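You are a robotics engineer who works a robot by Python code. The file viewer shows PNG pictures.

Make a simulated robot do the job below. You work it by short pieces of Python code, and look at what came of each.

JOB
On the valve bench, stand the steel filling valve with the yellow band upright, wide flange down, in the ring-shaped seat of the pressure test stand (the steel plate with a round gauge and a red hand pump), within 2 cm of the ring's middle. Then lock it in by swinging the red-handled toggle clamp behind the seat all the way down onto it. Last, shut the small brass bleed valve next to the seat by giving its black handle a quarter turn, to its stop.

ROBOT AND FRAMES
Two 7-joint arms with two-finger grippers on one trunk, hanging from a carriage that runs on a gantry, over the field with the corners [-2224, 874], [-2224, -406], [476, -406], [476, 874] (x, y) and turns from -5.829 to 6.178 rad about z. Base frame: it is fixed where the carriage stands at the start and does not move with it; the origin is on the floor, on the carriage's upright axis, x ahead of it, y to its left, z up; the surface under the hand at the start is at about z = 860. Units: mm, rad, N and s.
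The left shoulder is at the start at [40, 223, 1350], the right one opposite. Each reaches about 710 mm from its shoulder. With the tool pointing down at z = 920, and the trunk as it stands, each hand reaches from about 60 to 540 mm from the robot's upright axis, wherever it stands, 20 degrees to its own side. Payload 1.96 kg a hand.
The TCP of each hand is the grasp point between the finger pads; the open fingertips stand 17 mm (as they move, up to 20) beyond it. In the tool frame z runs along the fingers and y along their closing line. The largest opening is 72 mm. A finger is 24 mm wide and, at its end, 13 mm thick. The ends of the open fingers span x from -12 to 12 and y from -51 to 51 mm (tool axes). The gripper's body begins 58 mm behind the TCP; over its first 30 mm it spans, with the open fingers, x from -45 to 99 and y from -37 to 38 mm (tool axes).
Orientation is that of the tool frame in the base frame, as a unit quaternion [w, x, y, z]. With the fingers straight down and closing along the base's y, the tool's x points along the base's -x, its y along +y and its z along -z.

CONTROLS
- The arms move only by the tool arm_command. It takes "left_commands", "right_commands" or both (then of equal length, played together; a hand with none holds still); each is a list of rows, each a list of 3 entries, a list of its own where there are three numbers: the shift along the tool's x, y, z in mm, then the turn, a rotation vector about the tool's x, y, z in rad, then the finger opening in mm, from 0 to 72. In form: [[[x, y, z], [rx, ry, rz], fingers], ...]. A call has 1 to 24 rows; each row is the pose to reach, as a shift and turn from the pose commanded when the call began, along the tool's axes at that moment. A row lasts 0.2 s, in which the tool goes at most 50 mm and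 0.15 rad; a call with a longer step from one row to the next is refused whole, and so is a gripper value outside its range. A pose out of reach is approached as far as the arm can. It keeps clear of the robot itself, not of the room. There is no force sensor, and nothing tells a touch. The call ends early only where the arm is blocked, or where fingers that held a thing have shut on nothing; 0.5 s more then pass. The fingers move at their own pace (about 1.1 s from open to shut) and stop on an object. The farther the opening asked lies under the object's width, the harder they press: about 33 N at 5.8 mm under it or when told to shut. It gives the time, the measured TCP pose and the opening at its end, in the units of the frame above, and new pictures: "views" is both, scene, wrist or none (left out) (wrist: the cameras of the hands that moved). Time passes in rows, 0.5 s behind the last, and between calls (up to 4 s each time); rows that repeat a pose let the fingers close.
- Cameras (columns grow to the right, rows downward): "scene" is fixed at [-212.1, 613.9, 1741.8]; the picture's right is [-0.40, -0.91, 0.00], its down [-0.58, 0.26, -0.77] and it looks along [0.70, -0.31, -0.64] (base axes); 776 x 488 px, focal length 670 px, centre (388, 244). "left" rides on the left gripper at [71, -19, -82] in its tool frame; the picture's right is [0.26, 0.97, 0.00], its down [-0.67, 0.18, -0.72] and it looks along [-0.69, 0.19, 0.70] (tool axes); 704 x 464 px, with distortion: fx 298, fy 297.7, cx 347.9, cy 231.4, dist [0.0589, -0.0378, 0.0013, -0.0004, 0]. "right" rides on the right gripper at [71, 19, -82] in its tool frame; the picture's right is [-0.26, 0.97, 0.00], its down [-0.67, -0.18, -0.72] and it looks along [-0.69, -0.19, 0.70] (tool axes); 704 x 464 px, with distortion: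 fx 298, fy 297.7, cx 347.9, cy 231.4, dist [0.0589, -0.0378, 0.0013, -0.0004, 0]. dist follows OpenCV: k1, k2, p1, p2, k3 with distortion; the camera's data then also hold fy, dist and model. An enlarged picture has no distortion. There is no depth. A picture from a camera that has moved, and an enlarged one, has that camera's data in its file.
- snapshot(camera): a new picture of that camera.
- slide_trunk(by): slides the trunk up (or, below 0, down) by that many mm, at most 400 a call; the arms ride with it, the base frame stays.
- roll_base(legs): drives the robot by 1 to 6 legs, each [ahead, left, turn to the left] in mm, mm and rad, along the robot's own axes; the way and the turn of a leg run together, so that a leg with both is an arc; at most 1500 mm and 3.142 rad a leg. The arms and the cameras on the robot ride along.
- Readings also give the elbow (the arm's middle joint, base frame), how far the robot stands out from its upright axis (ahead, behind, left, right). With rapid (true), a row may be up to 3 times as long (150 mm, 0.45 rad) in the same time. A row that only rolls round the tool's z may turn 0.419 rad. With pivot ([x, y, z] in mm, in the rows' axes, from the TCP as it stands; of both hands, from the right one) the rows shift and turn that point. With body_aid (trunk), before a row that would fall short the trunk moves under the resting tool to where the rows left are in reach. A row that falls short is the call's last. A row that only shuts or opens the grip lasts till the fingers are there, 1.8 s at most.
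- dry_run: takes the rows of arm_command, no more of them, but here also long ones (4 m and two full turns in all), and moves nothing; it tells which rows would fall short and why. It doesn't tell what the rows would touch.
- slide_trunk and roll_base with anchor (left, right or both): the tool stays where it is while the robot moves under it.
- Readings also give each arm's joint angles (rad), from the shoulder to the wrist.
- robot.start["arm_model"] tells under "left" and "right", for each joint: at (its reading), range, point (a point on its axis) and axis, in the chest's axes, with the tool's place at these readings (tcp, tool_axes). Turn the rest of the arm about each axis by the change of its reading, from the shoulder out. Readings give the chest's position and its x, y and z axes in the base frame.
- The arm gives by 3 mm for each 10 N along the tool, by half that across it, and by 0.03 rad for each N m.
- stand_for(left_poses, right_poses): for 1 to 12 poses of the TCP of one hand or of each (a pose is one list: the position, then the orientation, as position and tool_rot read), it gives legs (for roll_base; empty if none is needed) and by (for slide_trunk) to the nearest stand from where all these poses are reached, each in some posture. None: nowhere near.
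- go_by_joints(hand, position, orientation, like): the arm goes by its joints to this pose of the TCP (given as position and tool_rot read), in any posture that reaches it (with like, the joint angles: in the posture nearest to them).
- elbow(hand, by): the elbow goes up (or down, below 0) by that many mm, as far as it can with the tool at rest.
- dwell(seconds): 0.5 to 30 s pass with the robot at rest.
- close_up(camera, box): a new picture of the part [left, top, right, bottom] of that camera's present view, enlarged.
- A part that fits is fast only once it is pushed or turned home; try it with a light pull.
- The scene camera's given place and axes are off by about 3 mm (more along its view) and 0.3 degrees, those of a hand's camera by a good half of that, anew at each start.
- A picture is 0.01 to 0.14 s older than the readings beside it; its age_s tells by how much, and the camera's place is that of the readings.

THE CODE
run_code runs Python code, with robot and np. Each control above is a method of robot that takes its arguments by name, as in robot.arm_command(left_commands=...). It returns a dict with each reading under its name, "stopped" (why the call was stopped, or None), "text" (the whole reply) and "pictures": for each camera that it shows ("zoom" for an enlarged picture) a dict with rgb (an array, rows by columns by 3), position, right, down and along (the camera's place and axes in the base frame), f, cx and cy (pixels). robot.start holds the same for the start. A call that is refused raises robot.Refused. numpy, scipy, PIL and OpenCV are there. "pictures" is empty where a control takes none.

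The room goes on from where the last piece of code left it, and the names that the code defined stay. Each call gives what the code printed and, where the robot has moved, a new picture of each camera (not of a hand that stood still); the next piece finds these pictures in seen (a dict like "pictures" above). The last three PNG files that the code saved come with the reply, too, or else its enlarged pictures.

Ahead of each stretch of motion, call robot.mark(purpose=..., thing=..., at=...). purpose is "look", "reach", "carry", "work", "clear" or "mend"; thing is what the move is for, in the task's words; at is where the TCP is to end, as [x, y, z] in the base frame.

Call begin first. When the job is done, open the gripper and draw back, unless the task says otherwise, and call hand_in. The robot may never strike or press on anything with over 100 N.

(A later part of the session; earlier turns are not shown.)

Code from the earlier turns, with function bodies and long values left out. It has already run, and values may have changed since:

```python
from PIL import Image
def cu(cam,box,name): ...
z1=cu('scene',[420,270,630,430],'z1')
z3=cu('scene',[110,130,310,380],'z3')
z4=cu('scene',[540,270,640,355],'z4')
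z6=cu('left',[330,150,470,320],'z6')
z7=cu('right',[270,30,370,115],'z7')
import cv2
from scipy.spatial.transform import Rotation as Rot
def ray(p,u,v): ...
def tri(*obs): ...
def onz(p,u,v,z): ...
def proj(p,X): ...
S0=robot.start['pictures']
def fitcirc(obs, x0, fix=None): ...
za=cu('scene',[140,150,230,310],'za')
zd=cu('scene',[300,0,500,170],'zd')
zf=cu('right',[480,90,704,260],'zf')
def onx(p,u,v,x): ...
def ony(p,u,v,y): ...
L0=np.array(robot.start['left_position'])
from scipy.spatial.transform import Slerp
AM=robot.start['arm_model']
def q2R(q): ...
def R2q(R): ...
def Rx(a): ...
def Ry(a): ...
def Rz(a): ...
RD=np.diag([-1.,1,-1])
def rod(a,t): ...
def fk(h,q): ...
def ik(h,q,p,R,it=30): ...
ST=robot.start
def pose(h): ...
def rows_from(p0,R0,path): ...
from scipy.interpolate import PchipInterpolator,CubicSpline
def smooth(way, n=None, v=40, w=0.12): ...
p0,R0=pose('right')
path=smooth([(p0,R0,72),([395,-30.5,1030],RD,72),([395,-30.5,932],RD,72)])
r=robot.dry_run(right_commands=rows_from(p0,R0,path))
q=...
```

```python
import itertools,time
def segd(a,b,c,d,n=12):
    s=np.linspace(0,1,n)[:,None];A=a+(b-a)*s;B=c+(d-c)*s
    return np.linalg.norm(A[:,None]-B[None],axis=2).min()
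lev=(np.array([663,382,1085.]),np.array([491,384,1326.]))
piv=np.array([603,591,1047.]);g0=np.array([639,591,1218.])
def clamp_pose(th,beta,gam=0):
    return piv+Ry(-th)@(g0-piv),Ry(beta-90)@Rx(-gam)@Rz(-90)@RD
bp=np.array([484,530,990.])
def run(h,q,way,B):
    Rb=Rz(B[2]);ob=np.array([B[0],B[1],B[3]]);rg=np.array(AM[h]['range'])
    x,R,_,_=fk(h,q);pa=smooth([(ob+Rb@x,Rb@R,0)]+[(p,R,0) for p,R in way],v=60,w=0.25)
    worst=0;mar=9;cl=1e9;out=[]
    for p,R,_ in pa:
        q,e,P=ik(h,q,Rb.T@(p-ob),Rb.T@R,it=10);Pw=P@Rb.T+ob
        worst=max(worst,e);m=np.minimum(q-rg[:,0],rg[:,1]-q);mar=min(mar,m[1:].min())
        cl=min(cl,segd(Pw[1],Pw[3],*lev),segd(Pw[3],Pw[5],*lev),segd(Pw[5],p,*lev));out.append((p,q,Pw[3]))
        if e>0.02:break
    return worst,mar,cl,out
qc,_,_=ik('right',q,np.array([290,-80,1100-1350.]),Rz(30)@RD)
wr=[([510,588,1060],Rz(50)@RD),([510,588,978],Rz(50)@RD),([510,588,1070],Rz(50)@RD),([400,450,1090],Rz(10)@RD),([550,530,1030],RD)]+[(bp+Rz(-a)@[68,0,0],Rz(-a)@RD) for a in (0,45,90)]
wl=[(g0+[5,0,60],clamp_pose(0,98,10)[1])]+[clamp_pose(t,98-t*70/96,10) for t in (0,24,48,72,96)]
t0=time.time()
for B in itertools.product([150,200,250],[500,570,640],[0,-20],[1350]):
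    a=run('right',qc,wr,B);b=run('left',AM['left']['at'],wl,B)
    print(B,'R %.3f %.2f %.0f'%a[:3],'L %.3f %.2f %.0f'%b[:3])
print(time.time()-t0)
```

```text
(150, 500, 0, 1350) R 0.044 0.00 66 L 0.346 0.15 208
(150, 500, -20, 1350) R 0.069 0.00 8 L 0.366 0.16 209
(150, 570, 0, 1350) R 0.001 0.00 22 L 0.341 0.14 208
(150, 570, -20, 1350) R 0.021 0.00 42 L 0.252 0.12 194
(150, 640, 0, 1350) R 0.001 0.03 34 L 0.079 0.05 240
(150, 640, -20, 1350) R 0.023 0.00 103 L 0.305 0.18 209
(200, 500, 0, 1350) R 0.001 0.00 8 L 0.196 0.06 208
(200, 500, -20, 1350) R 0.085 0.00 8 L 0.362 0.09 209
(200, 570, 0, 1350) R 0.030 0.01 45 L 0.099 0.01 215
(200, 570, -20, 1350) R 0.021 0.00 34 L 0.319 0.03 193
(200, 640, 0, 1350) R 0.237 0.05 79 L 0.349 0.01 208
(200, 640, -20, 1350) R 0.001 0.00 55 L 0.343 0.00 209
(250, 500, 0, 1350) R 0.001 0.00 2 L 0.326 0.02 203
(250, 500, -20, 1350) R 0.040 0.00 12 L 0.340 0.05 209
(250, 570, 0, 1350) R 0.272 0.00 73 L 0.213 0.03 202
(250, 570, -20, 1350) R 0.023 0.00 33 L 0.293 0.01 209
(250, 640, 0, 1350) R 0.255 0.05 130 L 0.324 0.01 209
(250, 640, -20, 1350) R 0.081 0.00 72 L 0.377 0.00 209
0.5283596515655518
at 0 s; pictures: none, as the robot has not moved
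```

```python
def ik2(h,q,p,R,it=25,kn=0.15):
    q=np.array(q,float);rg=np.array(AM[h]['range']);q0=q.copy()
    for k in range(it):
        x,Rc,P,A=fk(h,q)
        e=np.r_[(p-x)/200,Rot.from_matrix(R@Rc.T).as_rotvec()]
        J=np.vstack([np.cross(A,x-P).T/200,A.T])
        lo=np.maximum(0,rg[:,0]+0.4-q);hi=np.maximum(0,q-(rg[:,1]-0.4));act=((lo>0)|(hi>0))*1.0
        lo2=np.maximum(0,rg[:,0]+0.02-q);hi2=np.maximum(0,q-(rg[:,1]-0.02));act2=((lo2>0)|(hi2>0))*1.0
        Aa=np.vstack([J*40,np.eye(7)*1,np.diag(act)*1.0,np.diag(act2)*60]);bb=np.r_[e*40,(q0-q)*1,(lo-hi)*1.0,(lo2-hi2)*60]
        dq=np.linalg.lstsq(Aa,bb,rcond=None)[0]
        q=q+dq*min(1,0.2/max(1e-9,abs(dq).max()))
        if abs(dq).max()<2e-3:break
    return q,np.linalg.norm(e),P
def run(h,q,way,B,show=False):
    Rb=Rz(B[2]);ob=np.array([B[0],B[1],B[3]]);rg=np.array(AM[h]['range'])
    x,R,_,_=fk(h,q);pa=smooth([(ob+Rb@x,Rb@R,0)]+[(w[0],w[1],0) for w in way],v=40,w=0.15)
    worst=0;mar=9;cl=1e9;out=[];jump=0
    for p,R,_ in pa:
        qn,e,P=ik2(h,q,Rb.T@(p-ob),Rb.T@R);Pw=P@Rb.T+ob;jump=max(jump,abs(qn-q).max());q=qn
        worst=max(worst,e);m=np.minimum(q-rg[:,0],rg[:,1]-q);mar=min(mar,m[1:].min())
        c=min(segd(Pw[1],Pw[3],*lev),segd(Pw[3],Pw[4],*lev),segd(Pw[4],Pw[5],*lev),segd(Pw[5],p,*lev));cl=min(cl,c);out.append((p,q,Pw[3]))
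        if show:print(p,np.round(q,2).tolist(),round(e,3),Pw[3],round(c))
        if e>0.03:break
    return worst,mar,cl,jump,out
run('left',AM['left']['at'],wl,(200,570,0,1350),True);print()
run('right',qc,wr,(200,640,0,1350),True);0
```

```text
[ 508.2  942.5 1430.5] [2.95, -0.01, -0.87, 1.53, -1.19, -1.4, 0.26] 0.001 [ 307.9  810.7 1602.5] 480
[ 528.2  895.3 1428.6] [2.95, -0.04, -0.72, 1.53, -1.22, -1.39, 0.35] 0.0 [ 311.   801.6 1602.1] 479
[ 550.8  840.7 1423.5] [2.93, -0.05, -0.52, 1.51, -1.2, -1.37, 0.38] 0.0 [ 317.8  794.2 1600.2] 471
[ 570.8  790.9 1415.7] [2.88, -0.05, -0.35, 1.46, -1.18, -1.36, 0.4] 0.0 [ 331.6  788.4 1595.5] 424
[ 588.2  746.2 1405.4] [2.81, -0.06, -0.21, 1.39, -1.15, -1.34, 0.38] 0.0 [ 349.7  781.7 1587.7] 383
[ 603.2  706.7 1392.8] [2.73, -0.08, -0.1, 1.31, -1.13, -1.33, 0.34] 0.0 [ 369.5  773.7 1577. ] 348
[ 615.7  672.7 1378. ] [2.64, -0.11, -0.01, 1.22, -1.11, -1.32, 0.28] 0.0 [ 389.1  764.9 1563.7] 318
[ 625.9  644.3 1361.4] [2.55, -0.14, 0.05, 1.13, -1.1, -1.31, 0.2] 0.0 [ 407.   756.  1548.6] 291
[ 633.7  621.8 1343.1] [2.46, -0.17, 0.08, 1.05, -1.09, -1.3, 0.11] 0.0 [ 422.7  747.5 1532.3] 270
[ 639.3  605.2 1323.4] [2.38, -0.19, 0.1, 0.99, -1.09, -1.29, 0.0] 0.0 [ 435.6  739.9 1516.1] 252
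[ 642.7  594.9 1302.3] [2.31, -0.22, 0.08, 0.95, -1.11, -1.26, -0.12] 0.0 [ 445.4  733.5 1501.5] 238
[ 644.   591.  1280.2] [2.26, -0.25, 0.04, 0.93, -1.12, -1.21, -0.25] 0.0 [ 452.1  728.2 1489.7] 230
[ 642.2  591.  1237.7] [2.25, -0.33, -0.08, 1.04, -1.08, -1.04, -0.37] 0.001 [ 450.1  710.3 1483.2] 220
[ 634.5  591.  1218. ] [2.34, -0.38, -0.05, 1.27, -0.87, -0.9, -0.59] 0.001 [ 433.1  696.9 1499.1] 215
[ 598.6  591.  1217.9] [2.62, -0.38, 0.17, 1.69, -0.5, -0.68, -0.87] 0.002 [ 383.6  691.3 1544.4] 210
[ 559.9  591.  1217.4] [2.82, -0.36, 0.35, 1.99, -0.31, -0.44, -0.94] 0.001 [ 340.4  691.5 1569.9] 208
[ 527.4  591.  1205.6] [2.9, -0.3, 0.56, 2.22, -0.07, -0.19, -0.94] 0.001 [ 320.5  700.9 1581.8] 212
[ 498.3  591.  1187. ] [2.88, -0.29, 0.78, 2.39, 0.2, 0.09, -0.82] 0.001 [ 321.4  700.  1581.2] 221
[ 472.6  591.  1164. ] [2.77, -0.38, 1.02, 2.49, 0.58, 0.34, -0.54] 0.002 [ 339.1  673.7 1561.4] 235
[ 452.5  591.  1136. ] [2.14, -0.39, 1.2, 2.5, 1.45, 0.5, -0.27] 0.059 [ 440.   669.2 1465.9] 252

[ 573.   625.  1091.7] [2.01, -0.37, 0.53, 1.25, 0.53, -1.04, 0.03] 0.0 [ 465.6  524.  1430.3] 163
[ 557.4  615.8 1090.5] [2.08, -0.31, 0.59, 1.43, 0.54, -0.89, -0.04] 0.0 [ 464.4  511.1 1447.8] 164
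[ 540.3  605.8 1087.3] [2.13, -0.25, 0.64, 1.61, 0.54, -0.72, -0.12] 0.0 [ 463.   497.1 1462.4] 166
[ 526.5  597.7 1082.1] [2.15, -0.2, 0.66, 1.75, 0.54, -0.57, -0.21] 0.0 [ 462.6  485.4 1470.6] 165
[ 516.5  591.8 1075.2] [2.16, -0.16, 0.68, 1.86, 0.53, -0.43, -0.32] 0.0 [ 463.6  476.2 1473.4] 163
[ 511.   588.6 1066.3] [2.15, -0.13, 0.68, 1.93, 0.52, -0.3, -0.43] 0.0 [ 466.4  469.2 1471.5] 155
[ 510.   588.  1049.7] [2.09, -0.13, 0.66, 1.94, 0.52, -0.2, -0.52] 0.0 [ 473.3  466.8 1458.9] 144
[510. 588. 998.] [1.9, -0.16, 0.61, 1.83, 0.53, -0.11, -0.57] 0.0 [ 488.4  473.4 1412.1] 119
[510.  588.  981.6] [1.83, -0.15, 0.61, 1.78, 0.55, -0.08, -0.6] 0.004 [ 492.6  471.8 1394.3] 107
[ 510.  588. 1028.] [1.97, -0.09, 0.7, 1.89, 0.61, -0.14, -0.58] 0.0 [ 485.8  458.3 1431.2] 123
[ 510.   588.  1069.3] [2.09, -0.04, 0.77, 1.97, 0.65, -0.22, -0.56] 0.0 [ 474.9  446.5 1462.6] 138
[ 499.   574.1 1077. ] [2.12, 0.02, 0.79, 2.05, 0.67, -0.19, -0.41] 0.004 [ 472.5  431.8 1470.2] 133
[ 470.3  538.2 1082.9] [2.17, 0.14, 0.76, 2.25, 0.68, -0.09, -0.26] 0.0 [ 466.9  400.8 1480.2] 117
[ 436.2  495.5 1087. ] [2.22, 0.27, 0.7, 2.46, 0.69, 0.03, -0.12] 0.001 [ 457.1  365.5 1487.5] 100
[ 408.9  461.1 1089.4] [1.96, 0.61, 0.97, 2.52, 1.1, 0.05, -0.08] 0.076 [ 455.6  286.7 1422.1] 63
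at 0 s; pictures: none, as the robot has not moved
```

```python
wr=[([510,588,1060],Rz(50)@RD),([510,588,978],Rz(50)@RD),([510,588,1070],Rz(50)@RD),([450,470,1070],Rz(10)@RD),([550,530,1030],RD)]+[(bp+Rz(-a)@[68,0,0],Rz(-a)@RD) for a in (0,45,90)]
res=[]
t0=time.time()
for B in itertools.product([50,100,150,200],[570,640,710,780],[0,-20],[1350,1410,1470]):
    a=run('right',qc,wr,B);b=run('left',AM['left']['at'],wl,B)
    if a[0]<0.03 or b[0]<0.03: print(B,'R %.3f %.2f %.0f %.2f'%a[:4],'L %.3f %.2f %.0f %.2f'%b[:4], '***' if max(a[0],b[0])<0.03 else '')
print(time.time()-t0)
```

```text
(50, 640, 0, 1350) R 0.004 0.02 93 0.35 L 0.063 0.08 340 0.44 
(50, 640, 0, 1410) R 0.028 0.02 96 0.43 L 0.073 0.10 333 0.35 
(50, 710, 0, 1350) R 0.004 0.03 103 0.30 L 0.040 0.10 385 0.46 
(50, 710, 0, 1410) R 0.004 0.03 103 0.35 L 0.047 0.22 398 0.38 
(50, 780, 0, 1350) R 0.004 0.05 115 0.27 L 0.044 0.10 427 0.46 
(50, 780, 0, 1410) R 0.004 0.05 114 0.32 L 0.036 0.16 439 0.41 
(100, 570, 0, 1350) R 0.026 0.02 60 0.34 L 0.039 0.19 280 0.28 
(100, 640, 0, 1350) R 0.002 0.02 59 0.28 L 0.039 0.10 306 0.43 
(100, 640, 0, 1410) R 0.003 0.02 60 0.31 L 0.088 0.03 282 0.37 
(100, 640, 0, 1470) R 0.005 0.02 69 0.38 L 0.032 0.11 300 0.27 
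(100, 710, 0, 1350) R 0.003 0.04 74 0.25 L 0.039 0.08 346 0.37 
(100, 710, 0, 1410) R 0.004 0.04 73 0.26 L 0.038 0.13 357 0.35 
(100, 710, 0, 1470) R 0.004 0.03 79 0.31 L 0.032 0.08 352 0.31 
(100, 780, 0, 1350) R 0.005 0.06 95 0.22 L 0.094 0.02 381 0.37 
(100, 780, 0, 1410) R 0.004 0.06 93 0.24 L 0.042 0.09 403 0.38 
(100, 780, 0, 1470) R 0.004 0.05 99 0.29 L 0.069 0.01 385 0.28 
(100, 780, -20, 1350) R 0.007 0.02 115 0.38 L 0.051 0.22 309 0.33 
(150, 570, 0, 1350) R 0.004 0.02 22 0.29 L 0.097 0.01 210 0.55 
(150, 570, 0, 1410) R 0.004 0.02 24 0.30 L 0.155 0.01 210 0.42 
(150, 640, 0, 1350) R 0.002 0.02 24 0.25 L 0.053 0.02 238 0.30 
(150, 640, 0, 1410) R 0.003 0.02 24 0.26 L 0.226 -0.03 208 0.90 
(150, 640, 0, 1470) R 0.004 0.02 32 0.29 L 0.033 0.02 231 0.25 
(150, 710, 0, 1350) R 0.002 0.05 46 0.22 L 0.040 0.04 310 0.29 
(150, 710, 0, 1410) R 0.002 0.05 43 0.23 L 0.100 0.00 284 0.28 
(150, 710, 0, 1470) R 0.004 0.04 48 0.25 L 0.040 0.01 303 0.20 
(150, 710, -20, 1350) R 0.006 0.02 89 0.31 L 0.169 -0.02 208 0.60 
(150, 710, -20, 1410) R 0.006 0.02 88 0.36 L 0.048 0.01 208 0.60 
(150, 780, 0, 1350) R 0.006 0.07 72 0.20 L 0.074 0.01 351 0.27 
(150, 780, 0, 1410) R 0.005 0.07 68 0.20 L 0.040 0.02 361 0.43 
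(150, 780, 0, 1470) R 0.003 0.06 72 0.23 L 0.065 0.00 356 0.23 
(150, 780, -20, 1350) R 0.003 0.02 105 0.27 L 0.068 0.08 241 0.27 
(150, 780, -20, 1410) R 0.002 0.02 102 0.31 L 0.095 -0.00 208 0.54 
(200, 570, 0, 1350) R 0.002 0.02 8 0.26 L 0.059 0.01 208 0.87 
(200, 570, 0, 1410) R 0.003 0.02 8 0.27 L 0.111 0.00 208 0.72 
(200, 570, 0, 1470) R 0.004 0.02 8 0.28 L 0.093 0.01 208 0.64 
(200, 640, 0, 1350) R 0.002 0.03 8 0.23 L 0.158 -0.01 211 0.34 
(200, 640, 0, 1410) R 0.002 0.03 9 0.24 L 0.194 -0.02 210 0.30 
(200, 640, 0, 1470) R 0.003 0.03 3 0.24 L 0.110 0.01 208 0.53 
(200, 640, -20, 1350) R 0.006 0.02 52 0.29 L 0.097 -0.00 208 0.60 
(200, 640, -20, 1410) R 0.006 0.02 55 0.33 L 0.161 -0.01 208 0.81 
(200, 640, -20, 1470) R 0.013 0.02 52 0.40 L 0.174 -0.01 208 0.63 
(200, 710, 0, 1350) R 0.002 0.05 22 0.22 L 0.032 0.01 266 0.22 
(200, 710, 0, 1410) R 0.002 0.05 17 0.22 L 0.045 0.01 265 0.59 
(200, 710, 0, 1470) R 0.004 0.05 20 0.22 L 0.043 0.01 272 0.57 
(200, 710, -20, 1350) R 0.002 0.02 59 0.25 L 0.125 -0.02 208 0.69 
(200, 710, -20, 1410) R 0.003 0.02 61 0.27 L 0.157 -0.02 208 0.70 
(200, 710, -20, 1470) R 0.003 0.02 68 0.32 L 0.160 -0.01 208 0.51 
(200, 780, 0, 1350) R 0.003 0.08 50 0.26 L 0.065 0.00 324 0.24 
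(200, 780, 0, 1410) R 0.003 0.08 45 0.25 L 0.041 0.00 334 0.47 
(200, 780, 0, 1470) R 0.003 0.07 48 0.23 L 0.072 -0.00 330 0.47 
(200, 780, -20, 1350) R 0.002 0.02 81 0.22 L 0.044 0.01 208 0.86 
(200, 780, -20, 1410) R 0.003 0.02 79 0.24 L 0.076 -0.00 208 0.55 
(200, 780, -20, 1470) R 0.003 0.02 85 0.28 L 0.076 0.00 208 0.44 
5.49593186378479
at 0 s; pictures: none, as the robot has not moved
```

```python
def wl_f(b0,b1,ga0,ga1):
    R=clamp_pose(0,b0,ga0)[1]
    return [(g0-R[:,2]*50,R)]+[clamp_pose(t,b0+(b1-b0)*t/96,ga0+(ga1-ga0)*t/96) for t in (0,24,48,72,96)]
t0=time.time();res=[]
for (b0,b1) in [(105,19),(90,34),(80,44)]:
  for ga in [(0,0),(30,30),(45,45),(60,60),(30,60),(75,75)]:
    best=[]
    for B in itertools.product([60,110,160],[640,710,780,860],[0,-20],[1250,1350,1450]):
        b=run('left',AM['left']['at'],wl_f(b0,b1,*ga),B)
        if b[0]<0.012:best.append((round(b[1],2),round(b[3],2),B))
    best.sort(reverse=True);print(b0,b1,ga,len(best),[(float(a),float(j),B) for a,j,B in best[:6]])
print(time.time()-t0)
```

```text
105 19 (0, 0) 0 []
105 19 (30, 30) 4 [(0.14, 0.58, (110, 640, -20, 1450)), (0.07, 0.49, (110, 710, -20, 1450)), (0.02, 1.07, (160, 640, 0, 1350)), (0.02, 0.44, (160, 780, -20, 1450))]
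105 19 (45, 45) 8 [(0.13, 0.41, (110, 710, -20, 1350)), (0.07, 0.51, (110, 780, -20, 1350)), (0.02, 0.54, (160, 780, -20, 1350)), (0.02, 0.52, (160, 860, -20, 1350)), (0.02, 0.52, (160, 710, 0, 1250)), (0.02, 0.51, (160, 860, -20, 1250))]
105 19 (60, 60) 10 [(0.1, 0.52, (110, 780, -20, 1450)), (0.07, 0.26, (160, 780, -20, 1250)), (0.02, 0.53, (160, 780, 0, 1250)), (0.02, 0.5, (160, 860, -20, 1350)), (0.02, 0.5, (160, 710, 0, 1450)), (0.02, 0.5, (110, 780, -20, 1250))]
105 19 (30, 60) 3 [(0.04, 0.49, (160, 780, -20, 1250)), (0.02, 0.68, (160, 710, -20, 1350)), (0.02, 0.62, (160, 780, -20, 1450))]
105 19 (75, 75) 17 [(0.22, 0.5, (60, 780, -20, 1250)), (0.22, 0.45, (110, 780, -20, 1450)), (0.13, 0.48, (110, 860, -20, 1250)), (0.11, 0.4, (160, 780, 0, 1250)), (0.09, 0.48, (110, 710, 0, 1250)), (0.05, 0.46, (160, 780, 0, 1350))]
90 34 (0, 0) 0 []
90 34 (30, 30) 17 [(0.1, 0.52, (110, 640, -20, 1450)), (0.09, 0.54, (60, 640, -20, 1450)), (0.07, 0.57, (60, 640, -20, 1350)), (0.06, 0.71, (60, 710, -20, 1450)), (0.03, 0.43, (110, 710, -20, 1450)), (0.02, 0.67, (110, 640, 0, 1450))]
90 34 (45, 45) 27 [(0.18, 0.64, (110, 640, 0, 1450)), (0.17, 0.61, (60, 710, -20, 1250)), (0.16, 0.67, (110, 640, 0, 1250)), (0.16, 0.59, (110, 640, 0, 1350)), (0.12, 0.78, (60, 780, -20, 1350)), (0.12, 0.4, (110, 710, -20, 1350))]
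90 34 (60, 60) 33 [(0.28, 0.71, (110, 640, 0, 1450)), (0.25, 0.62, (110, 640, 0, 1250)), (0.25, 0.55, (60, 710, -20, 1250)), (0.23, 0.64, (60, 710, -20, 1450)), (0.22, 0.71, (60, 780, -20, 1250)), (0.22, 0.7, (110, 710, 0, 1250))]
90 34 (30, 60) 21 [(0.23, 0.62, (60, 710, -20, 1250)), (0.19, 0.65, (60, 710, -20, 1450)), (0.13, 0.62, (110, 640, 0, 1350)), (0.13, 0.61, (60, 710, -20, 1350)), (0.11, 0.62, (110, 640, 0, 1450)), (0.07, 0.49, (160, 640, 0, 1450))]
90 34 (75, 75) 33 [(0.31, 0.56, (60, 780, -20, 1250)), (0.27, 0.65, (110, 710, 0, 1250)), (0.27, 0.56, (110, 640, 0, 1250)), (0.26, 0.53, (160, 710, 0, 1450)), (0.26, 0.53, (110, 780, -20, 1450)), (0.25, 0.36, (110, 780, -20, 1250))]
80 44 (0, 0) 5 [(0.02, 0.82, (60, 640, -20, 1350)), (0.02, 0.72, (60, 710, -20, 1450)), (0.02, 0.65, (60, 640, -20, 1250)), (0.02, 0.63, (110, 640, -20, 1250)), (0.02, 0.58, (60, 640, -20, 1450))]
80 44 (30, 30) 30 [(0.14, 0.31, (110, 640, -20, 1450)), (0.13, 0.39, (60, 640, -20, 1450)), (0.1, 0.31, (110, 710, -20, 1450)), (0.07, 0.41, (60, 640, -20, 1350)), (0.06, 0.44, (60, 710, -20, 1450)), (0.04, 0.72, (60, 780, -20, 1450))]
80 44 (45, 45) 42 [(0.27, 0.4, (60, 640, -20, 1450)), (0.22, 0.39, (60, 640, -20, 1350)), (0.18, 0.45, (60, 710, -20, 1450)), (0.16, 0.41, (160, 640, 0, 1350)), (0.15, 0.52, (110, 640, 0, 1250)), (0.15, 0.47, (110, 640, 0, 1450))]
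80 44 (60, 60) 39 [(0.31, 0.51, (60, 710, -20, 1450)), (0.28, 0.57, (110, 640, 0, 1450)), (0.28, 0.43, (60, 710, -20, 1250)), (0.27, 0.49, (110, 640, 0, 1250)), (0.27, 0.42, (60, 710, -20, 1350)), (0.25, 0.48, (110, 640, 0, 1350))]
80 44 (30, 60) 33 [(0.17, 0.42, (60, 640, -20, 1350)), (0.16, 0.72, (60, 780, -20, 1450)), (0.16, 0.45, (60, 710, -20, 1450)), (0.13, 0.55, (110, 710, -20, 1350)), (0.13, 0.38, (60, 640, -20, 1450)), (0.12, 0.59, (60, 710, -20, 1250))]
80 44 (75, 75) 38 [(0.31, 0.65, (60, 780, -20, 1350)), (0.3, 0.58, (60, 780, -20, 1250)), (0.29, 0.53, (110, 640, 0, 1350)), (0.29, 0.48, (110, 640, 0, 1250)), (0.28, 0.58, (110, 710, 0, 1250)), (0.27, 0.45, (110, 780, -20, 1450))]
42.89070415496826
at 0 s; pictures: none, as the robot has not moved
```

```python
def cp(th,beta): return piv+Ry(-th)@(g0-piv),Ry(beta-90)@Rz(90)@RD
def wr_f(b0,b1):
    w=[([510,588,1060],Rz(80)@RD),([510,588,978],Rz(80)@RD),([510,588,1070],Rz(80)@RD),([515,588,1260],Rz(90)@RD)]
    R=cp(0,b0)[1];w+=[(g0-R[:,2]*55,R)]+[cp(t,b0+(b1-b0)*t/96) for t in (0,24,48,72,96)]
    p,R=w[-1];w+=[(p-R[:,2]*55,R),([450,510,1130],Rz(20)@RD),([550,525,1030],Rx(10)@RD)]
    w+=[(bp+Rz(-a)@[66,0,0],Rx(10-a/9)@Rz(-a)@RD) for a in (0,45,90)]
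    return w
qc,_,_=ik('right',q,np.array([330,-130,1020-1350.]),Rz(50)@RD)
for bb in [(108,16),(100,24)]:
  for B in itertools.product([80,120,160,200],[740,800,850],[0],[1350,1420,1490]):
    a=run('right',qc,wr_f(*bb),B)
    if a[0]<0.02:print(bb,B,'R %.3f %.2f %.0f %.2f'%a[:4])
```

```text
(100, 24) (120, 800, 0, 1490) R 0.008 0.08 83 0.82
(100, 24) (120, 850, 0, 1490) R 0.005 0.07 106 0.48
at 0 s; pictures: none, as the robot has not moved
```

```python
a=run('right',qc,wr_f(102,22),(130,830,0,1490),True)
for bb in [(108,16),(102,22),(96,28)]:
  for B in itertools.product([100,120,140,160],[800,830,860],[0],[1460,1490,1510]):
    a=run('right',qc,wr_f(*bb),B)
    if a[0]<0.02:print(bb,B,'R %.3f %.2f %.0f %.2f'%a[:4])
```

```text
[ 468.   681.9 1153.4] [2.06, -0.04, 0.29, 1.93, 0.24, -0.13, -0.79] 0.0 [ 412.5  625.1 1588. ] 299
[ 482.9  648.7 1137.4] [2.0, 0.01, 0.19, 1.86, 0.18, -0.14, -0.98] 0.0 [ 418.3  610.  1573.9] 265
[ 497.9  615.2 1113. ] [1.91, 0.05, 0.09, 1.74, 0.1, -0.17, -1.19] 0.0 [ 424.9  596.9 1550.1] 231
[ 507.4  593.9 1084.9] [1.8, 0.06, 0.02, 1.61, 0.04, -0.18, -1.35] 0.0 [ 429.7  591.1 1521.5] 211
[ 510.   588.  1053.4] [1.68, 0.06, -0.01, 1.49, -0.0, -0.19, -1.45] 0.0 [ 431.7  592.5 1489.8] 205
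[ 510.   588.  1003.6] [1.48, 0.05, 0.0, 1.27, -0.0, -0.21, -1.45] 0.001 [ 426.7  593.2 1438.6] 208
[510.  588.  978.4] [1.37, 0.05, 0.0, 1.14, -0.01, -0.23, -1.45] 0.0 [ 419.5  593.7 1410.9] 210
[ 510.   588.  1009.5] [1.5, 0.05, -0.0, 1.3, -0.0, -0.2, -1.45] 0.0 [ 427.8  593.1 1444.6] 207
[ 510.   588.  1060.2] [1.7, 0.06, -0.01, 1.51, -0.0, -0.19, -1.45] 0.0 [ 431.6  592.5 1496.6] 205
[ 510.1  588.  1103.8] [1.86, 0.05, -0.02, 1.66, -0.01, -0.21, -1.48] 0.0 [ 427.2  593.5 1538.8] 204
[ 510.7  588.  1153.5] [2.04, 0.04, -0.03, 1.79, -0.01, -0.26, -1.51] 0.0 [ 414.5  595.2 1583.9] 204
[ 511.6  588.  1201.8] [2.21, 0.03, -0.05, 1.87, -0.02, -0.34, -1.54] 0.0 [ 395.3  597.3 1623.6] 204
[ 513.   588.  1240.1] [2.34, 0.02, -0.06, 1.92, -0.03, -0.42, -1.58] 0.0 [ 376.5  599.5 1651.3] 204
[ 514.9  588.  1259.7] [2.4, 0.02, -0.06, 1.93, -0.03, -0.47, -1.61] 0.0 [ 366.4  601.1 1663.5] 204
[ 541.2  588.6 1265.2] [2.34, 0.02, -0.06, 1.75, -0.03, -0.64, -1.6] 0.0 [ 377.3  601.3 1650.3] 205
[ 596.7  589.8 1269.3] [2.16, 0.02, -0.04, 1.36, -0.03, -0.92, -1.59] 0.001 [ 402.   600.5 1611.9] 213
[ 642.9  590.8 1271.5] [1.93, 0.03, -0.03, 0.89, -0.02, -1.22, -1.59] 0.001 [ 423.6  599.4 1556.1] 227
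[ 648.5  591.  1256. ] [1.82, 0.03, -0.02, 0.73, -0.02, -1.3, -1.59] 0.001 [ 429.3  599.2 1527.5] 226
[ 637.5  591.  1218. ] [1.79, 0.03, -0.02, 0.82, -0.02, -1.16, -1.59] 0.0 [ 430.3  599.2 1520.2] 216
[ 610.3  591.  1217.9] [2.02, 0.02, -0.03, 1.29, -0.02, -0.77, -1.59] 0.001 [ 417.1  599.9 1577.3] 211
[ 574.4  591.  1217.9] [2.18, 0.02, -0.04, 1.67, -0.02, -0.41, -1.6] 0.001 [ 400.1  599.9 1615.4] 208
[ 544.3  591.  1213.4] [2.25, 0.03, -0.04, 1.93, -0.03, -0.07, -1.61] 0.001 [ 390.1  598.7 1632.1] 207
[ 515.7  591.  1198.6] [2.23, 0.04, -0.05, 2.12, -0.04, 0.29, -1.63] 0.001 [ 393.1  595.7 1627.2] 209
[ 490.9  591.  1181.3] [2.13, 0.06, -0.06, 2.24, -0.07, 0.66, -1.67] 0.001 [ 405.5  590.  1603.9] 220
[ 468.3  591.  1159. ] [1.94, 0.06, -0.1, 2.28, -0.21, 1.02, -1.78] 0.001 [ 422.4  588.2 1558.1] 226
[ 451.2  591.  1133.5] [1.69, -0.13, -0.21, 2.22, -0.32, 1.35, -1.64] 0.002 [ 430.5  636.5 1494.8] 243
[ 442.3  591.  1097.9] [1.45, -0.09, -0.18, 2.05, -0.28, 1.58, -1.65] 0.0 [ 424.8  626.9 1431.8] 248
[ 433.8  591.  1067.7] [1.24, -0.06, -0.16, 1.85, -0.25, 1.74, -1.66] 0.001 [ 407.3  618.3 1379.2] 250
[ 402.7  591.  1073.2] [1.16, -0.07, -0.16, 1.88, -0.22, 1.9, -1.63] 0.0 [ 397.9  620.7 1361.2] 256
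[ 378.2  590.9 1087.5] [1.16, -0.07, -0.14, 1.99, -0.21, 1.98, -1.6] 0.0 [ 398.3  620.8 1361.8] 257
[ 379.3  588.1 1094.5] [1.25, -0.02, -0.1, 2.08, -0.25, 1.89, -1.58] 0.0 [ 409.2  610.3 1382.7] 247
[ 381.6  582.3 1100.9] [1.35, 0.04, -0.07, 2.16, -0.29, 1.78, -1.57] 0.0 [ 418.   595.7 1406. ] 236
[ 385.1  574.2 1106.8] [1.45, 0.12, -0.06, 2.23, -0.34, 1.64, -1.59] 0.0 [ 423.4  573.8 1431.6] 224
[ 389.9  564.5 1112.1] [1.56, 0.28, -0.02, 2.28, -0.36, 1.47, -1.66] 0.001 [ 419.5  533.4 1458.4] 206
[ 395.8  553.9 1116.7] [1.63, 0.68, 0.17, 2.3, -0.16, 1.29, -1.81] 0.004 [ 377.   447.1 1475.5] 189
[ 402.7  543.  1120.8] [1.69, 0.84, 0.4, 2.29, 0.47, 1.09, -1.38] 0.006 [ 354.5  421.1 1486.7] 191
[ 410.6  532.6 1124.1] [1.78, 0.86, 0.44, 2.26, 0.62, 0.86, -1.22] 0.001 [ 349.5  416.6 1502.1] 189
[ 419.5  523.5 1126.7] [1.85, 0.9, 0.46, 2.2, 0.68, 0.64, -1.16] 0.001 [ 341.6  410.4 1512.7] 180
[ 429.3  516.2 1128.6] [1.89, 0.92, 0.48, 2.11, 0.72, 0.43, -1.12] 0.0 [ 337.6  407.8 1518.7] 166
[ 440.   511.4 1129.7] [1.89, 0.91, 0.51, 2.0, 0.75, 0.22, -1.08] 0.0 [ 338.7  409.1 1520.7] 148
[ 451.6  510.  1129.8] [1.87, 0.89, 0.55, 1.88, 0.77, 0.03, -1.04] 0.0 [ 343.9  413.4 1519.2] 130
[ 479.   512.3 1115.2] [1.78, 0.83, 0.6, 1.71, 0.71, -0.08, -0.99] 0.0 [ 357.3  424.6 1505.8] 120
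[ 517.1  517.1 1084.3] [1.61, 0.71, 0.66, 1.42, 0.63, -0.22, -0.94] 0.001 [ 378.8  449.4 1475.9] 113
[ 545.6  522.6 1047.3] [1.42, 0.59, 0.71, 1.1, 0.55, -0.37, -0.89] 0.001 [ 391.4  477.9 1435.5] 113
[ 550.   528.1 1005.8] [1.24, 0.48, 0.73, 0.84, 0.46, -0.46, -0.85] 0.001 [ 390.4  503.4 1393.3] 122
[549.8 529.1 990. ] [1.17, 0.43, 0.75, 0.72, 0.45, -0.49, -0.79] 0.0 [ 387.3  515.5 1375.7] 127
[547.9 522.7 990. ] [1.16, 0.45, 0.79, 0.73, 0.5, -0.46, -0.69] 0.0 [ 385.6  511.9 1375.3] 125
[544.5 512.3 990. ] [1.15, 0.48, 0.84, 0.73, 0.54, -0.43, -0.6] 0.0 [ 382.9  506.4 1375.1] 119
[540.1 500.4 990. ] [1.14, 0.5, 0.88, 0.73, 0.57, -0.41, -0.51] 0.0 [ 379.7  500.3 1374.7] 112
[535.1 489.6 990. ] [1.13, 0.53, 0.92, 0.73, 0.61, -0.38, -0.41] 0.0 [ 376.5  494.5 1374.3] 107
[529.9 482.6 990. ] [1.12, 0.56, 0.97, 0.75, 0.65, -0.34, -0.31] 0.0 [ 373.5  489.2 1374.3] 104
[523.7 477.6 990. ] [1.11, 0.6, 1.02, 0.8, 0.67, -0.28, -0.2] 0.0 [ 368.9  480.4 1375.8] 102
[516.  473.1 990. ] [1.1, 0.64, 1.07, 0.85, 0.7, -0.21, -0.08] 0.0 [ 363.4  471.  1377.2] 99
[507.1 469.2 990. ] [1.09, 0.69, 1.12, 0.91, 0.72, -0.14, 0.05] 0.0 [ 357.1  461.6 1378.3] 98
[497.1 466.2 990. ] [1.07, 0.73, 1.17, 0.98, 0.74, -0.08, 0.18] 0.0 [ 350.3  452.6 1379.2] 98
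[488.5 464.5 990. ] [1.06, 0.76, 1.2, 1.03, 0.76, -0.03, 0.29] 0.0 [ 344.6  445.9 1379.6] 100
[484. 464. 990.] [1.05, 0.78, 1.22, 1.05, 0.76, -0.0, 0.34] 0.001 [ 341.6  442.7 1379.7] 101
(102, 22) (120, 800, 0, 1490) R 0.008 0.07 83 0.84
(102, 22) (120, 800, 0, 1510) R 0.011 0.10 94 0.58
(102, 22) (120, 830, 0, 1460) R 0.014 0.03 95 0.65
(102, 22) (120, 830, 0, 1490) R 0.005 0.06 99 0.59
(102, 22) (120, 830, 0, 1510) R 0.004 0.12 106 0.51
(102, 22) (120, 860, 0, 1490) R 0.005 0.05 106 0.53
(102, 22) (140, 800, 0, 1490) R 0.013 0.02 82 1.03
(102, 22) (140, 800, 0, 1510) R 0.008 0.04 82 0.59
(102, 22) (140, 830, 0, 1490) R 0.017 0.02 96 0.66
(102, 22) (140, 830, 0, 1510) R 0.004 0.02 98 0.49
(102, 22) (140, 860, 0, 1510) R 0.004 0.02 106 0.44
(96, 28) (100, 830, 0, 1460) R 0.008 0.16 101 0.77
(96, 28) (100, 860, 0, 1460) R 0.006 0.04 106 0.62
(96, 28) (120, 800, 0, 1490) R 0.012 0.14 82 0.62
(96, 28) (120, 800, 0, 1510) R 0.008 0.18 94 0.48
(96, 28) (120, 830, 0, 1460) R 0.013 0.10 99 0.84
(96, 28) (120, 830, 0, 1490) R 0.005 0.15 100 0.47
(96, 28) (120, 830, 0, 1510) R 0.004 0.18 106 0.45
(96, 28) (120, 860, 0, 1490) R 0.005 0.11 106 0.46
(96, 28) (140, 800, 0, 1490) R 0.010 0.08 81 0.88
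(96, 28) (140, 800, 0, 1510) R 0.007 0.11 83 0.59
(96, 28) (140, 830, 0, 1460) R 0.015 0.03 90 0.64
(96, 28) (140, 830, 0, 1490) R 0.005 0.08 96 0.55
(96, 28) (140, 830, 0, 1510) R 0.004 0.13 99 0.47
(96, 28) (140, 860, 0, 1510) R 0.004 0.08 106 0.43
(96, 28) (160, 800, 0, 1490) R 0.016 0.02 75 1.03
(96, 28) (160, 800, 0, 1510) R 0.009 0.05 79 0.53
(96, 28) (160, 830, 0, 1490) R 0.007 0.02 86 0.55
(96, 28) (160, 830, 0, 1510) R 0.005 0.06 91 0.45
at 0 s; pictures: none, as the robot has not moved
```

```python
p0,R0=pose('right')
for off in ([130,840,140],[130,840,155],[115,840,140]):
  for bb in [(98,27),(104,20)]:
    way=[([395,-30,1030],Rz(45)@RD,72),([395,-30,932],Rz(45)@RD,72),([330,-200,1020],Rz(70)@RD,72)]+[(np.array(p)-off,R,72) for p,R in wr_f(*bb)]
    r=robot.dry_run(right_commands=rows_from(p0,R0,way));print(off,bb,len(way),r['text'])
```

```text
[130, 840, 140] (98, 27) 19 every row is in reach
[130, 840, 140] (104, 20) 19 right hand would fall short: row 14 (row 14: joint 6 at its end (1 is at the shoulder); short by 6.0 mm and 0.0 rad; another posture of the arm reaches the last pose; with body_aid the robot looks for a place from which the rows are in reach)
[130, 840, 155] (98, 27) 19 every row is in reach
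[130, 840, 155] (104, 20) 19 every row is in reach
[115, 840, 140] (98, 27) 19 every row is in reach
[115, 840, 140] (104, 20) 19 right hand would fall short: row 8 (row 8: the arm is stretched; short by 6.0 mm and 0.017 rad; another posture of the arm reaches the last pose; with body_aid the robot looks for a place from which the rows are in reach)
at 0 s; pictures: scene
```

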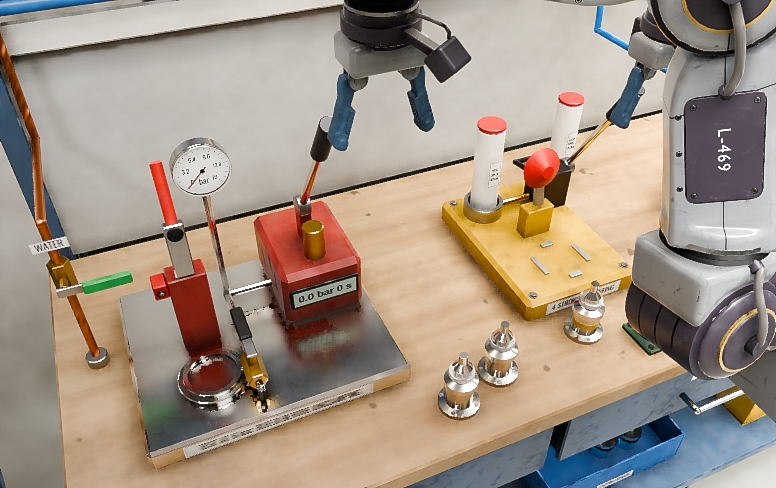

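```python
def show(r):
    print('stopped',r['stopped'])
    for k in ('t','right_position','right_tool_rot','right_gripper_width','right_joint angles','right_elbow','robot x, y, heading','chest position','trunk travel left (down, up)'):
        if k in r:print(k,r[k])
CMD=[*pose('right'),72.]
def play(path,views='both',**kw):
    global ST,CMD
    r=robot.arm_command(right_commands=rows_from(CMD[0],CMD[1],path),views=views,**kw)
    ST={**ST,**r};show(r)
    if r['stopped']:print(r['text']);CMD=[*pose('right'),path[-1][2]]
    else:CMD=[np.array(path[-1][0],float),path[-1][1],path[-1][2]]
    p,R=pose('right');print('err',p-path[-1][0],np.degrees(Rot.from_matrix(R@path[-1][1].T).as_rotvec()))
    return r
RG=Rz(35)@RD
robot.mark(purpose='reach',thing='steel filling valve with the yellow band',at=[395,-30.5,932])
r=play(smooth([tuple(CMD),([395,-30.5,1030],RG,72)]))
P1=r['pictures']
uv=proj(P1['right'],[[395,-30.5,982],[395,-30.5,867]]);print(uv)
c=uv.mean(0);y1=cu('right',[int(c[0]-100),max(0,int(c[1]-100)),int(c[0]+100),int(c[1]+90)],'y1')
```

```text
stopped None
t 2.8
right_position [395.5, -30.3, 1030.0]
right_tool_rot [-0.001, -0.3, 0.954, -0.001]
right_gripper_width 71.9
right_joint angles [1.95, -0.265, 0.497, 1.463, 0.415, -0.468, -0.372]
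right_elbow [279.3, -139.7, 1418.3]
robot x, y, heading [1.6, -0.5, -0.002]
chest position [0.4, -0.4, 1349.5]
trunk travel left (down, up) [-673.0, 167.0]
err [0.5 0.2 0. ] [-0.1  0.1 -0.1]
[[344.7 142.9]
 [346.1  63.4]]
y1 (461, 704, 3) {'position': array([ 326.7,  -53.1, 1111.7]), 'right': array([-0.3,  0.9, -0. ]), 'down': array([0.7, 0.2, 0.7]), 'along': array([ 0.7,  0.2, -0.7]), 'f': 737.1, 'cx': 358.9, 'cy': 555.3, 'age_s': 0.032}
at 3 s; pictures: scene, right, y1.png
```

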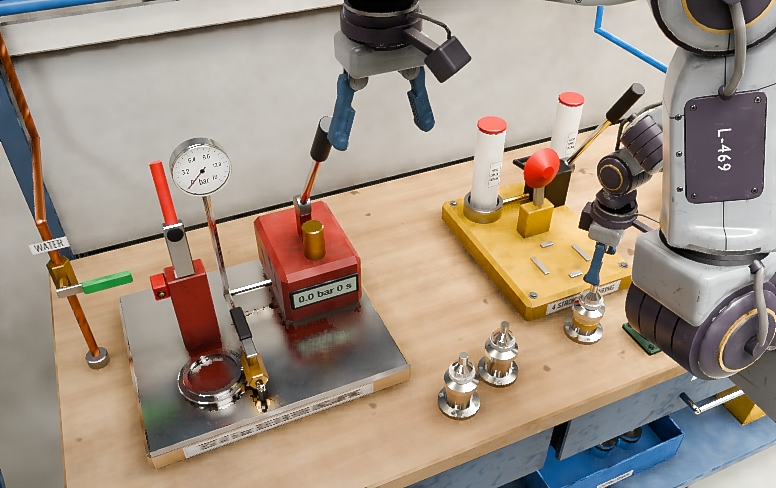

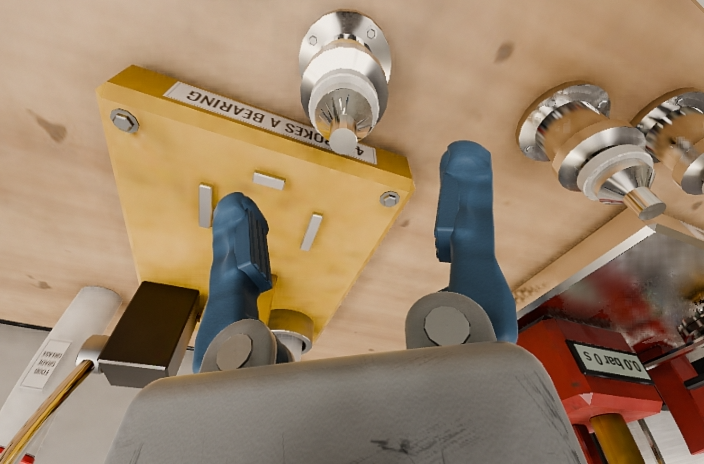

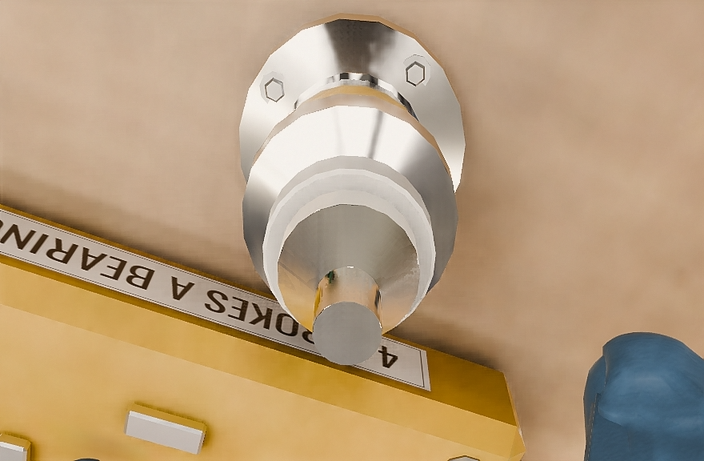

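```python
print(tri((z4,419,79),(z7,301,338),(y1,347,334)))
print(tri((z7,301,338),(y1,347,334)))
print(tri((z4,378,394),(z7,330,112),(y1,416,74)))
def overlay(p,curves,name):
    im=p['rgb'].copy()
    for C,col in curves:
        uv=proj(p,C);cv2.polylines(im,[np.round(uv*16).astype(np.int32)],False,col,1,cv2.LINE_AA,4)
    Image.fromarray(im).save(name+'.png')
def circ(c,r,R=np.eye(3)):
    t=np.linspace(0,2*np.pi,60);return np.array(c)+np.stack([r*np.cos(t),r*np.sin(t),0*t],1)@R.T
prof=[(867,33.3),(876,33.3),(919.5,26.5),(929.5,26.5),(941,20),(949,20),(982,7)]
overlay(y1,[(circ([394.7,-30.8,z],r),(0,255,0)) for z,r in prof],'o1')
```

```text
(array([395.4, -31.1, 981.3]), [0.4, 0.8, 0.4])
(array([396.6, -30.9, 978.6]), [0.1, 0.1])
(array([369.6, -21.4, 877.7]), [0.4, 0.5, 0.3])
at 3 s; pictures: o1.png
```

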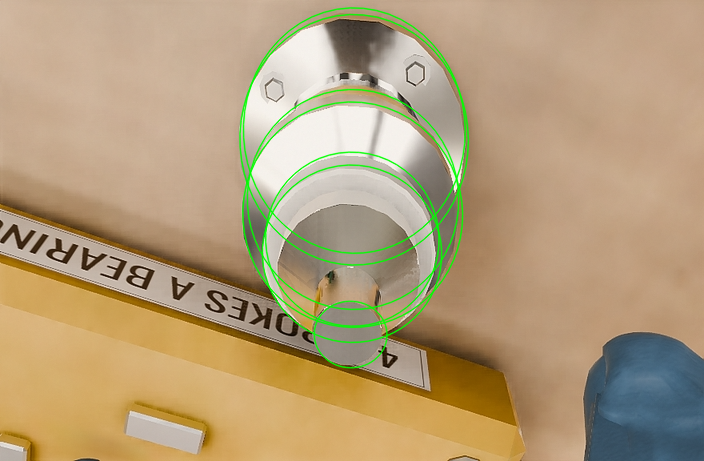

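```python
G=np.array([395.6,-31.3,928])
robot.mark(purpose='reach',thing='steel filling valve with the yellow band',at=G.tolist())
r=play(smooth([tuple(CMD),(G,RG,72)],n=5)+[(G,RG,40)])
P2=r['pictures']
y2=cu('scene',[530,250,650,355],'y2')
```

```text
stopped None
t 5.3
right_position [394.7, -31.4, 926.9]
right_tool_rot [0.0, -0.299, 0.954, 0.001]
right_gripper_width 53.2
right_joint angles [1.573, -0.298, 0.419, 1.15, 0.45, -0.382, -0.487]
right_elbow [286.0, -135.1, 1322.6]
robot x, y, heading [1.6, -0.5, -0.002]
chest position [0.4, -0.5, 1349.1]
trunk travel left (down, up) [-673.0, 167.0]
err [-0.9 -0.1 -1.1] [ 0.1  0.  -0.2]
y2 (488, 776, 3) {'position': array([-212.1,  613.9, 1741.8]), 'right': array([-0.4, -0.9,  0. ]), 'down': array([-0.6,  0.3, -0.8]), 'along': array([ 0.7, -0.3, -0.6]), 'f': 3115.7, 'cx': -550.8, 'cy': -27.9, 'age_s': 0.061}
at 5 s; pictures: scene, right, y2.png
```

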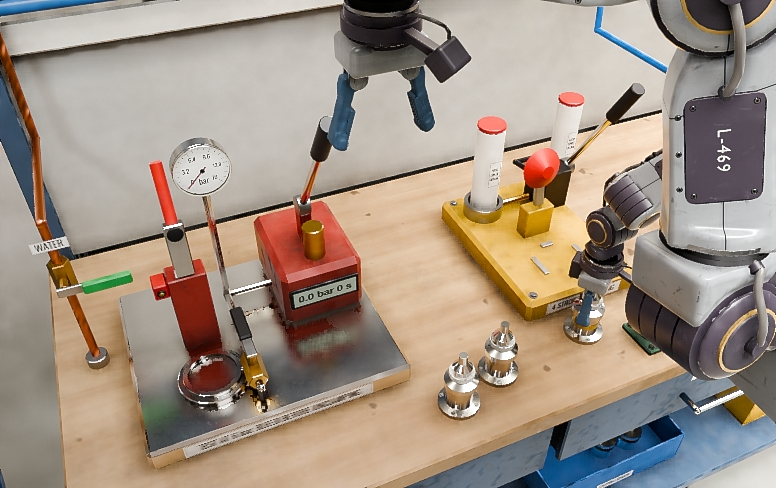

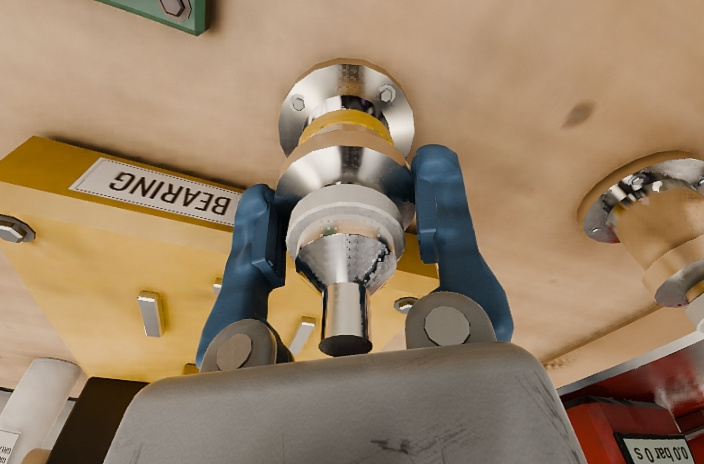

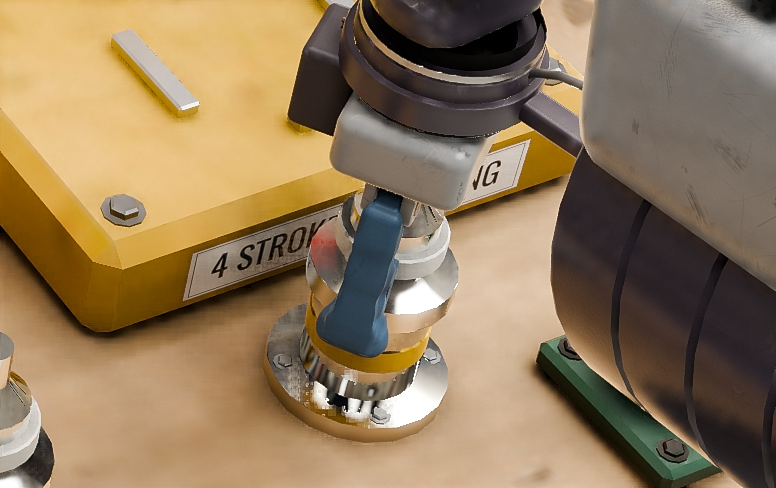

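```python
y2r=cu('right',[250,40,440,370],'y2r')
robot.mark(purpose='carry',thing='steel filling valve with the yellow band',at=[510,588,976])
r=robot.slide_trunk(by=150);ST={**ST,**r};show(r)
P3=robot.snapshot(camera='right')['pictures']
y3=cu('right',[250,40,440,370],'y3')
```

```text
y2r (461, 704, 3) {'position': array([ 325.7,  -55.9, 1009.1]), 'right': array([-0.3,  0.9,  0. ]), 'down': array([0.7, 0.2, 0.7]), 'along': array([ 0.7,  0.2, -0.7]), 'f': 421.4, 'cx': 355.9, 'cy': 266.9, 'age_s': 0.035}
stopped None
t 7.7
right_position [393.0, -31.1, 1077.3]
right_tool_rot [0.0, -0.299, 0.954, 0.001]
right_gripper_width 53.2
right_joint angles [1.571, -0.3, 0.415, 1.152, 0.447, -0.38, -0.485]
right_elbow [285.4, -134.2, 1473.7]
robot x, y, heading [1.6, -0.5, -0.002]
chest position [-0.0, -0.7, 1499.3]
trunk travel left (down, up) [-823.0, 17.0]
y3 (461, 704, 3) {'position': array([ 325.1,  -56.2, 1157.8]), 'right': array([-0.3,  0.9,  0. ]), 'down': array([0.7, 0.2, 0.7]), 'along': array([ 0.7,  0.2, -0.7]), 'f': 421.4, 'cx': 355.9, 'cy': 266.9, 'age_s': 0.045}
at 8 s; pictures: scene, right, left, y2r.png, y3.png
```

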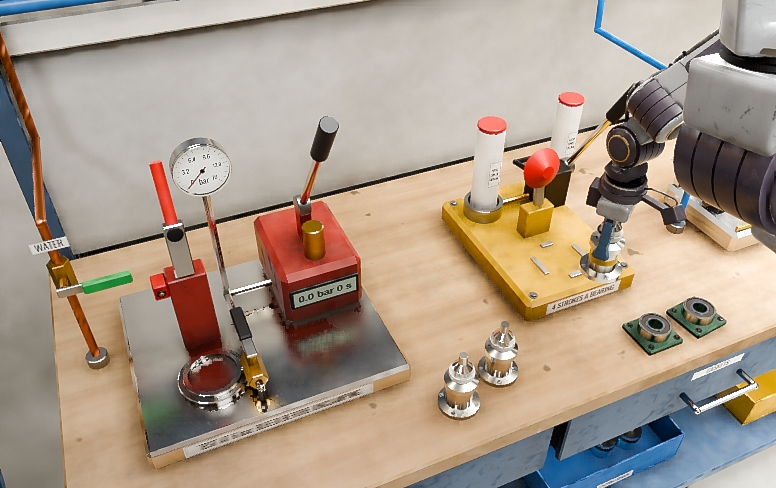

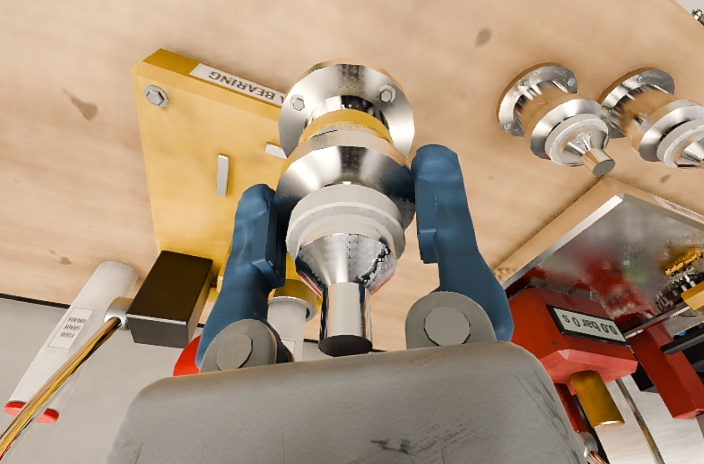

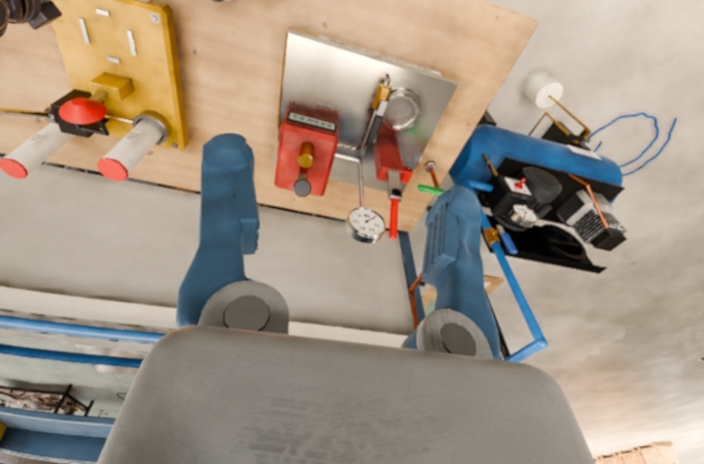

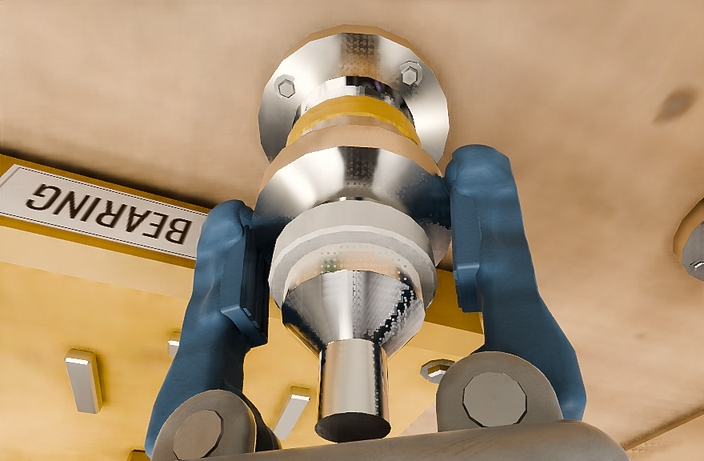

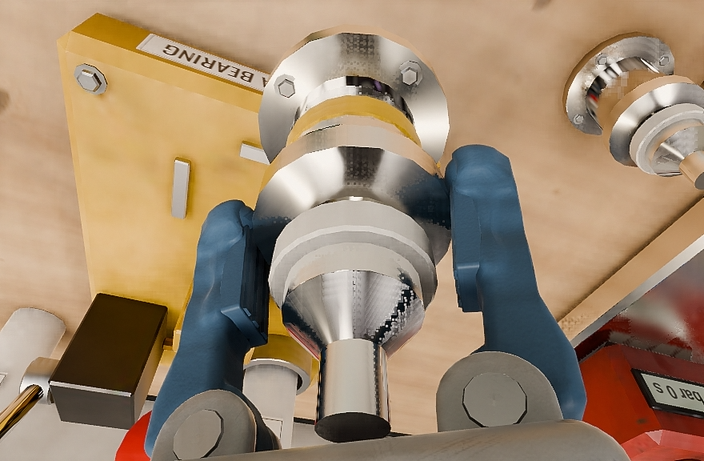

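```python
L3=seen['left']
a=tri((S0['left'],512,276),(L3,490,236));b=tri((S0['left'],582,423),(L3,544,343));print(a,b)
yl3=cu('left',[350,60,450,250],'yl3')
if b[0][0]>650:
    robot.mark(purpose='carry',thing='steel filling valve with the yellow band',at=[510,588,976])
    r=robot.roll_base(legs=[[0,620,0]]);ST={**ST,**r};show(r)
```

```text
(array([ 745.1,  962.2, 1039.5]), [3.5, 3.5]) (array([ 731.1,  953.1, 1374. ]), [0.9, 0.9])
yl3 (461, 704, 3) {'position': array([ 227.5,  378.2, 1660.9]), 'right': array([-0.3,  1. ,  0. ]), 'down': array([0.7, 0.2, 0.7]), 'along': array([ 0.7,  0.2, -0.7]), 'f': 730.5, 'cx': 225.0, 'cy': 415.1, 'age_s': 0.042}
stopped None
t 11.2
right_position [395.3, 583.4, 1077.6]
right_tool_rot [0.001, -0.299, 0.954, 0.001]
right_gripper_width 53.2
right_joint angles [1.573, -0.3, 0.415, 1.15, 0.447, -0.382, -0.485]
right_elbow [287.1, 477.1, 1476.2]
robot x, y, heading [0.4, 618.5, -0.005]
chest position [0.9, 615.6, 1499.7]
trunk travel left (down, up) [-823.0, 17.0]
at 11 s; pictures: scene, right, left, yl3.png
```

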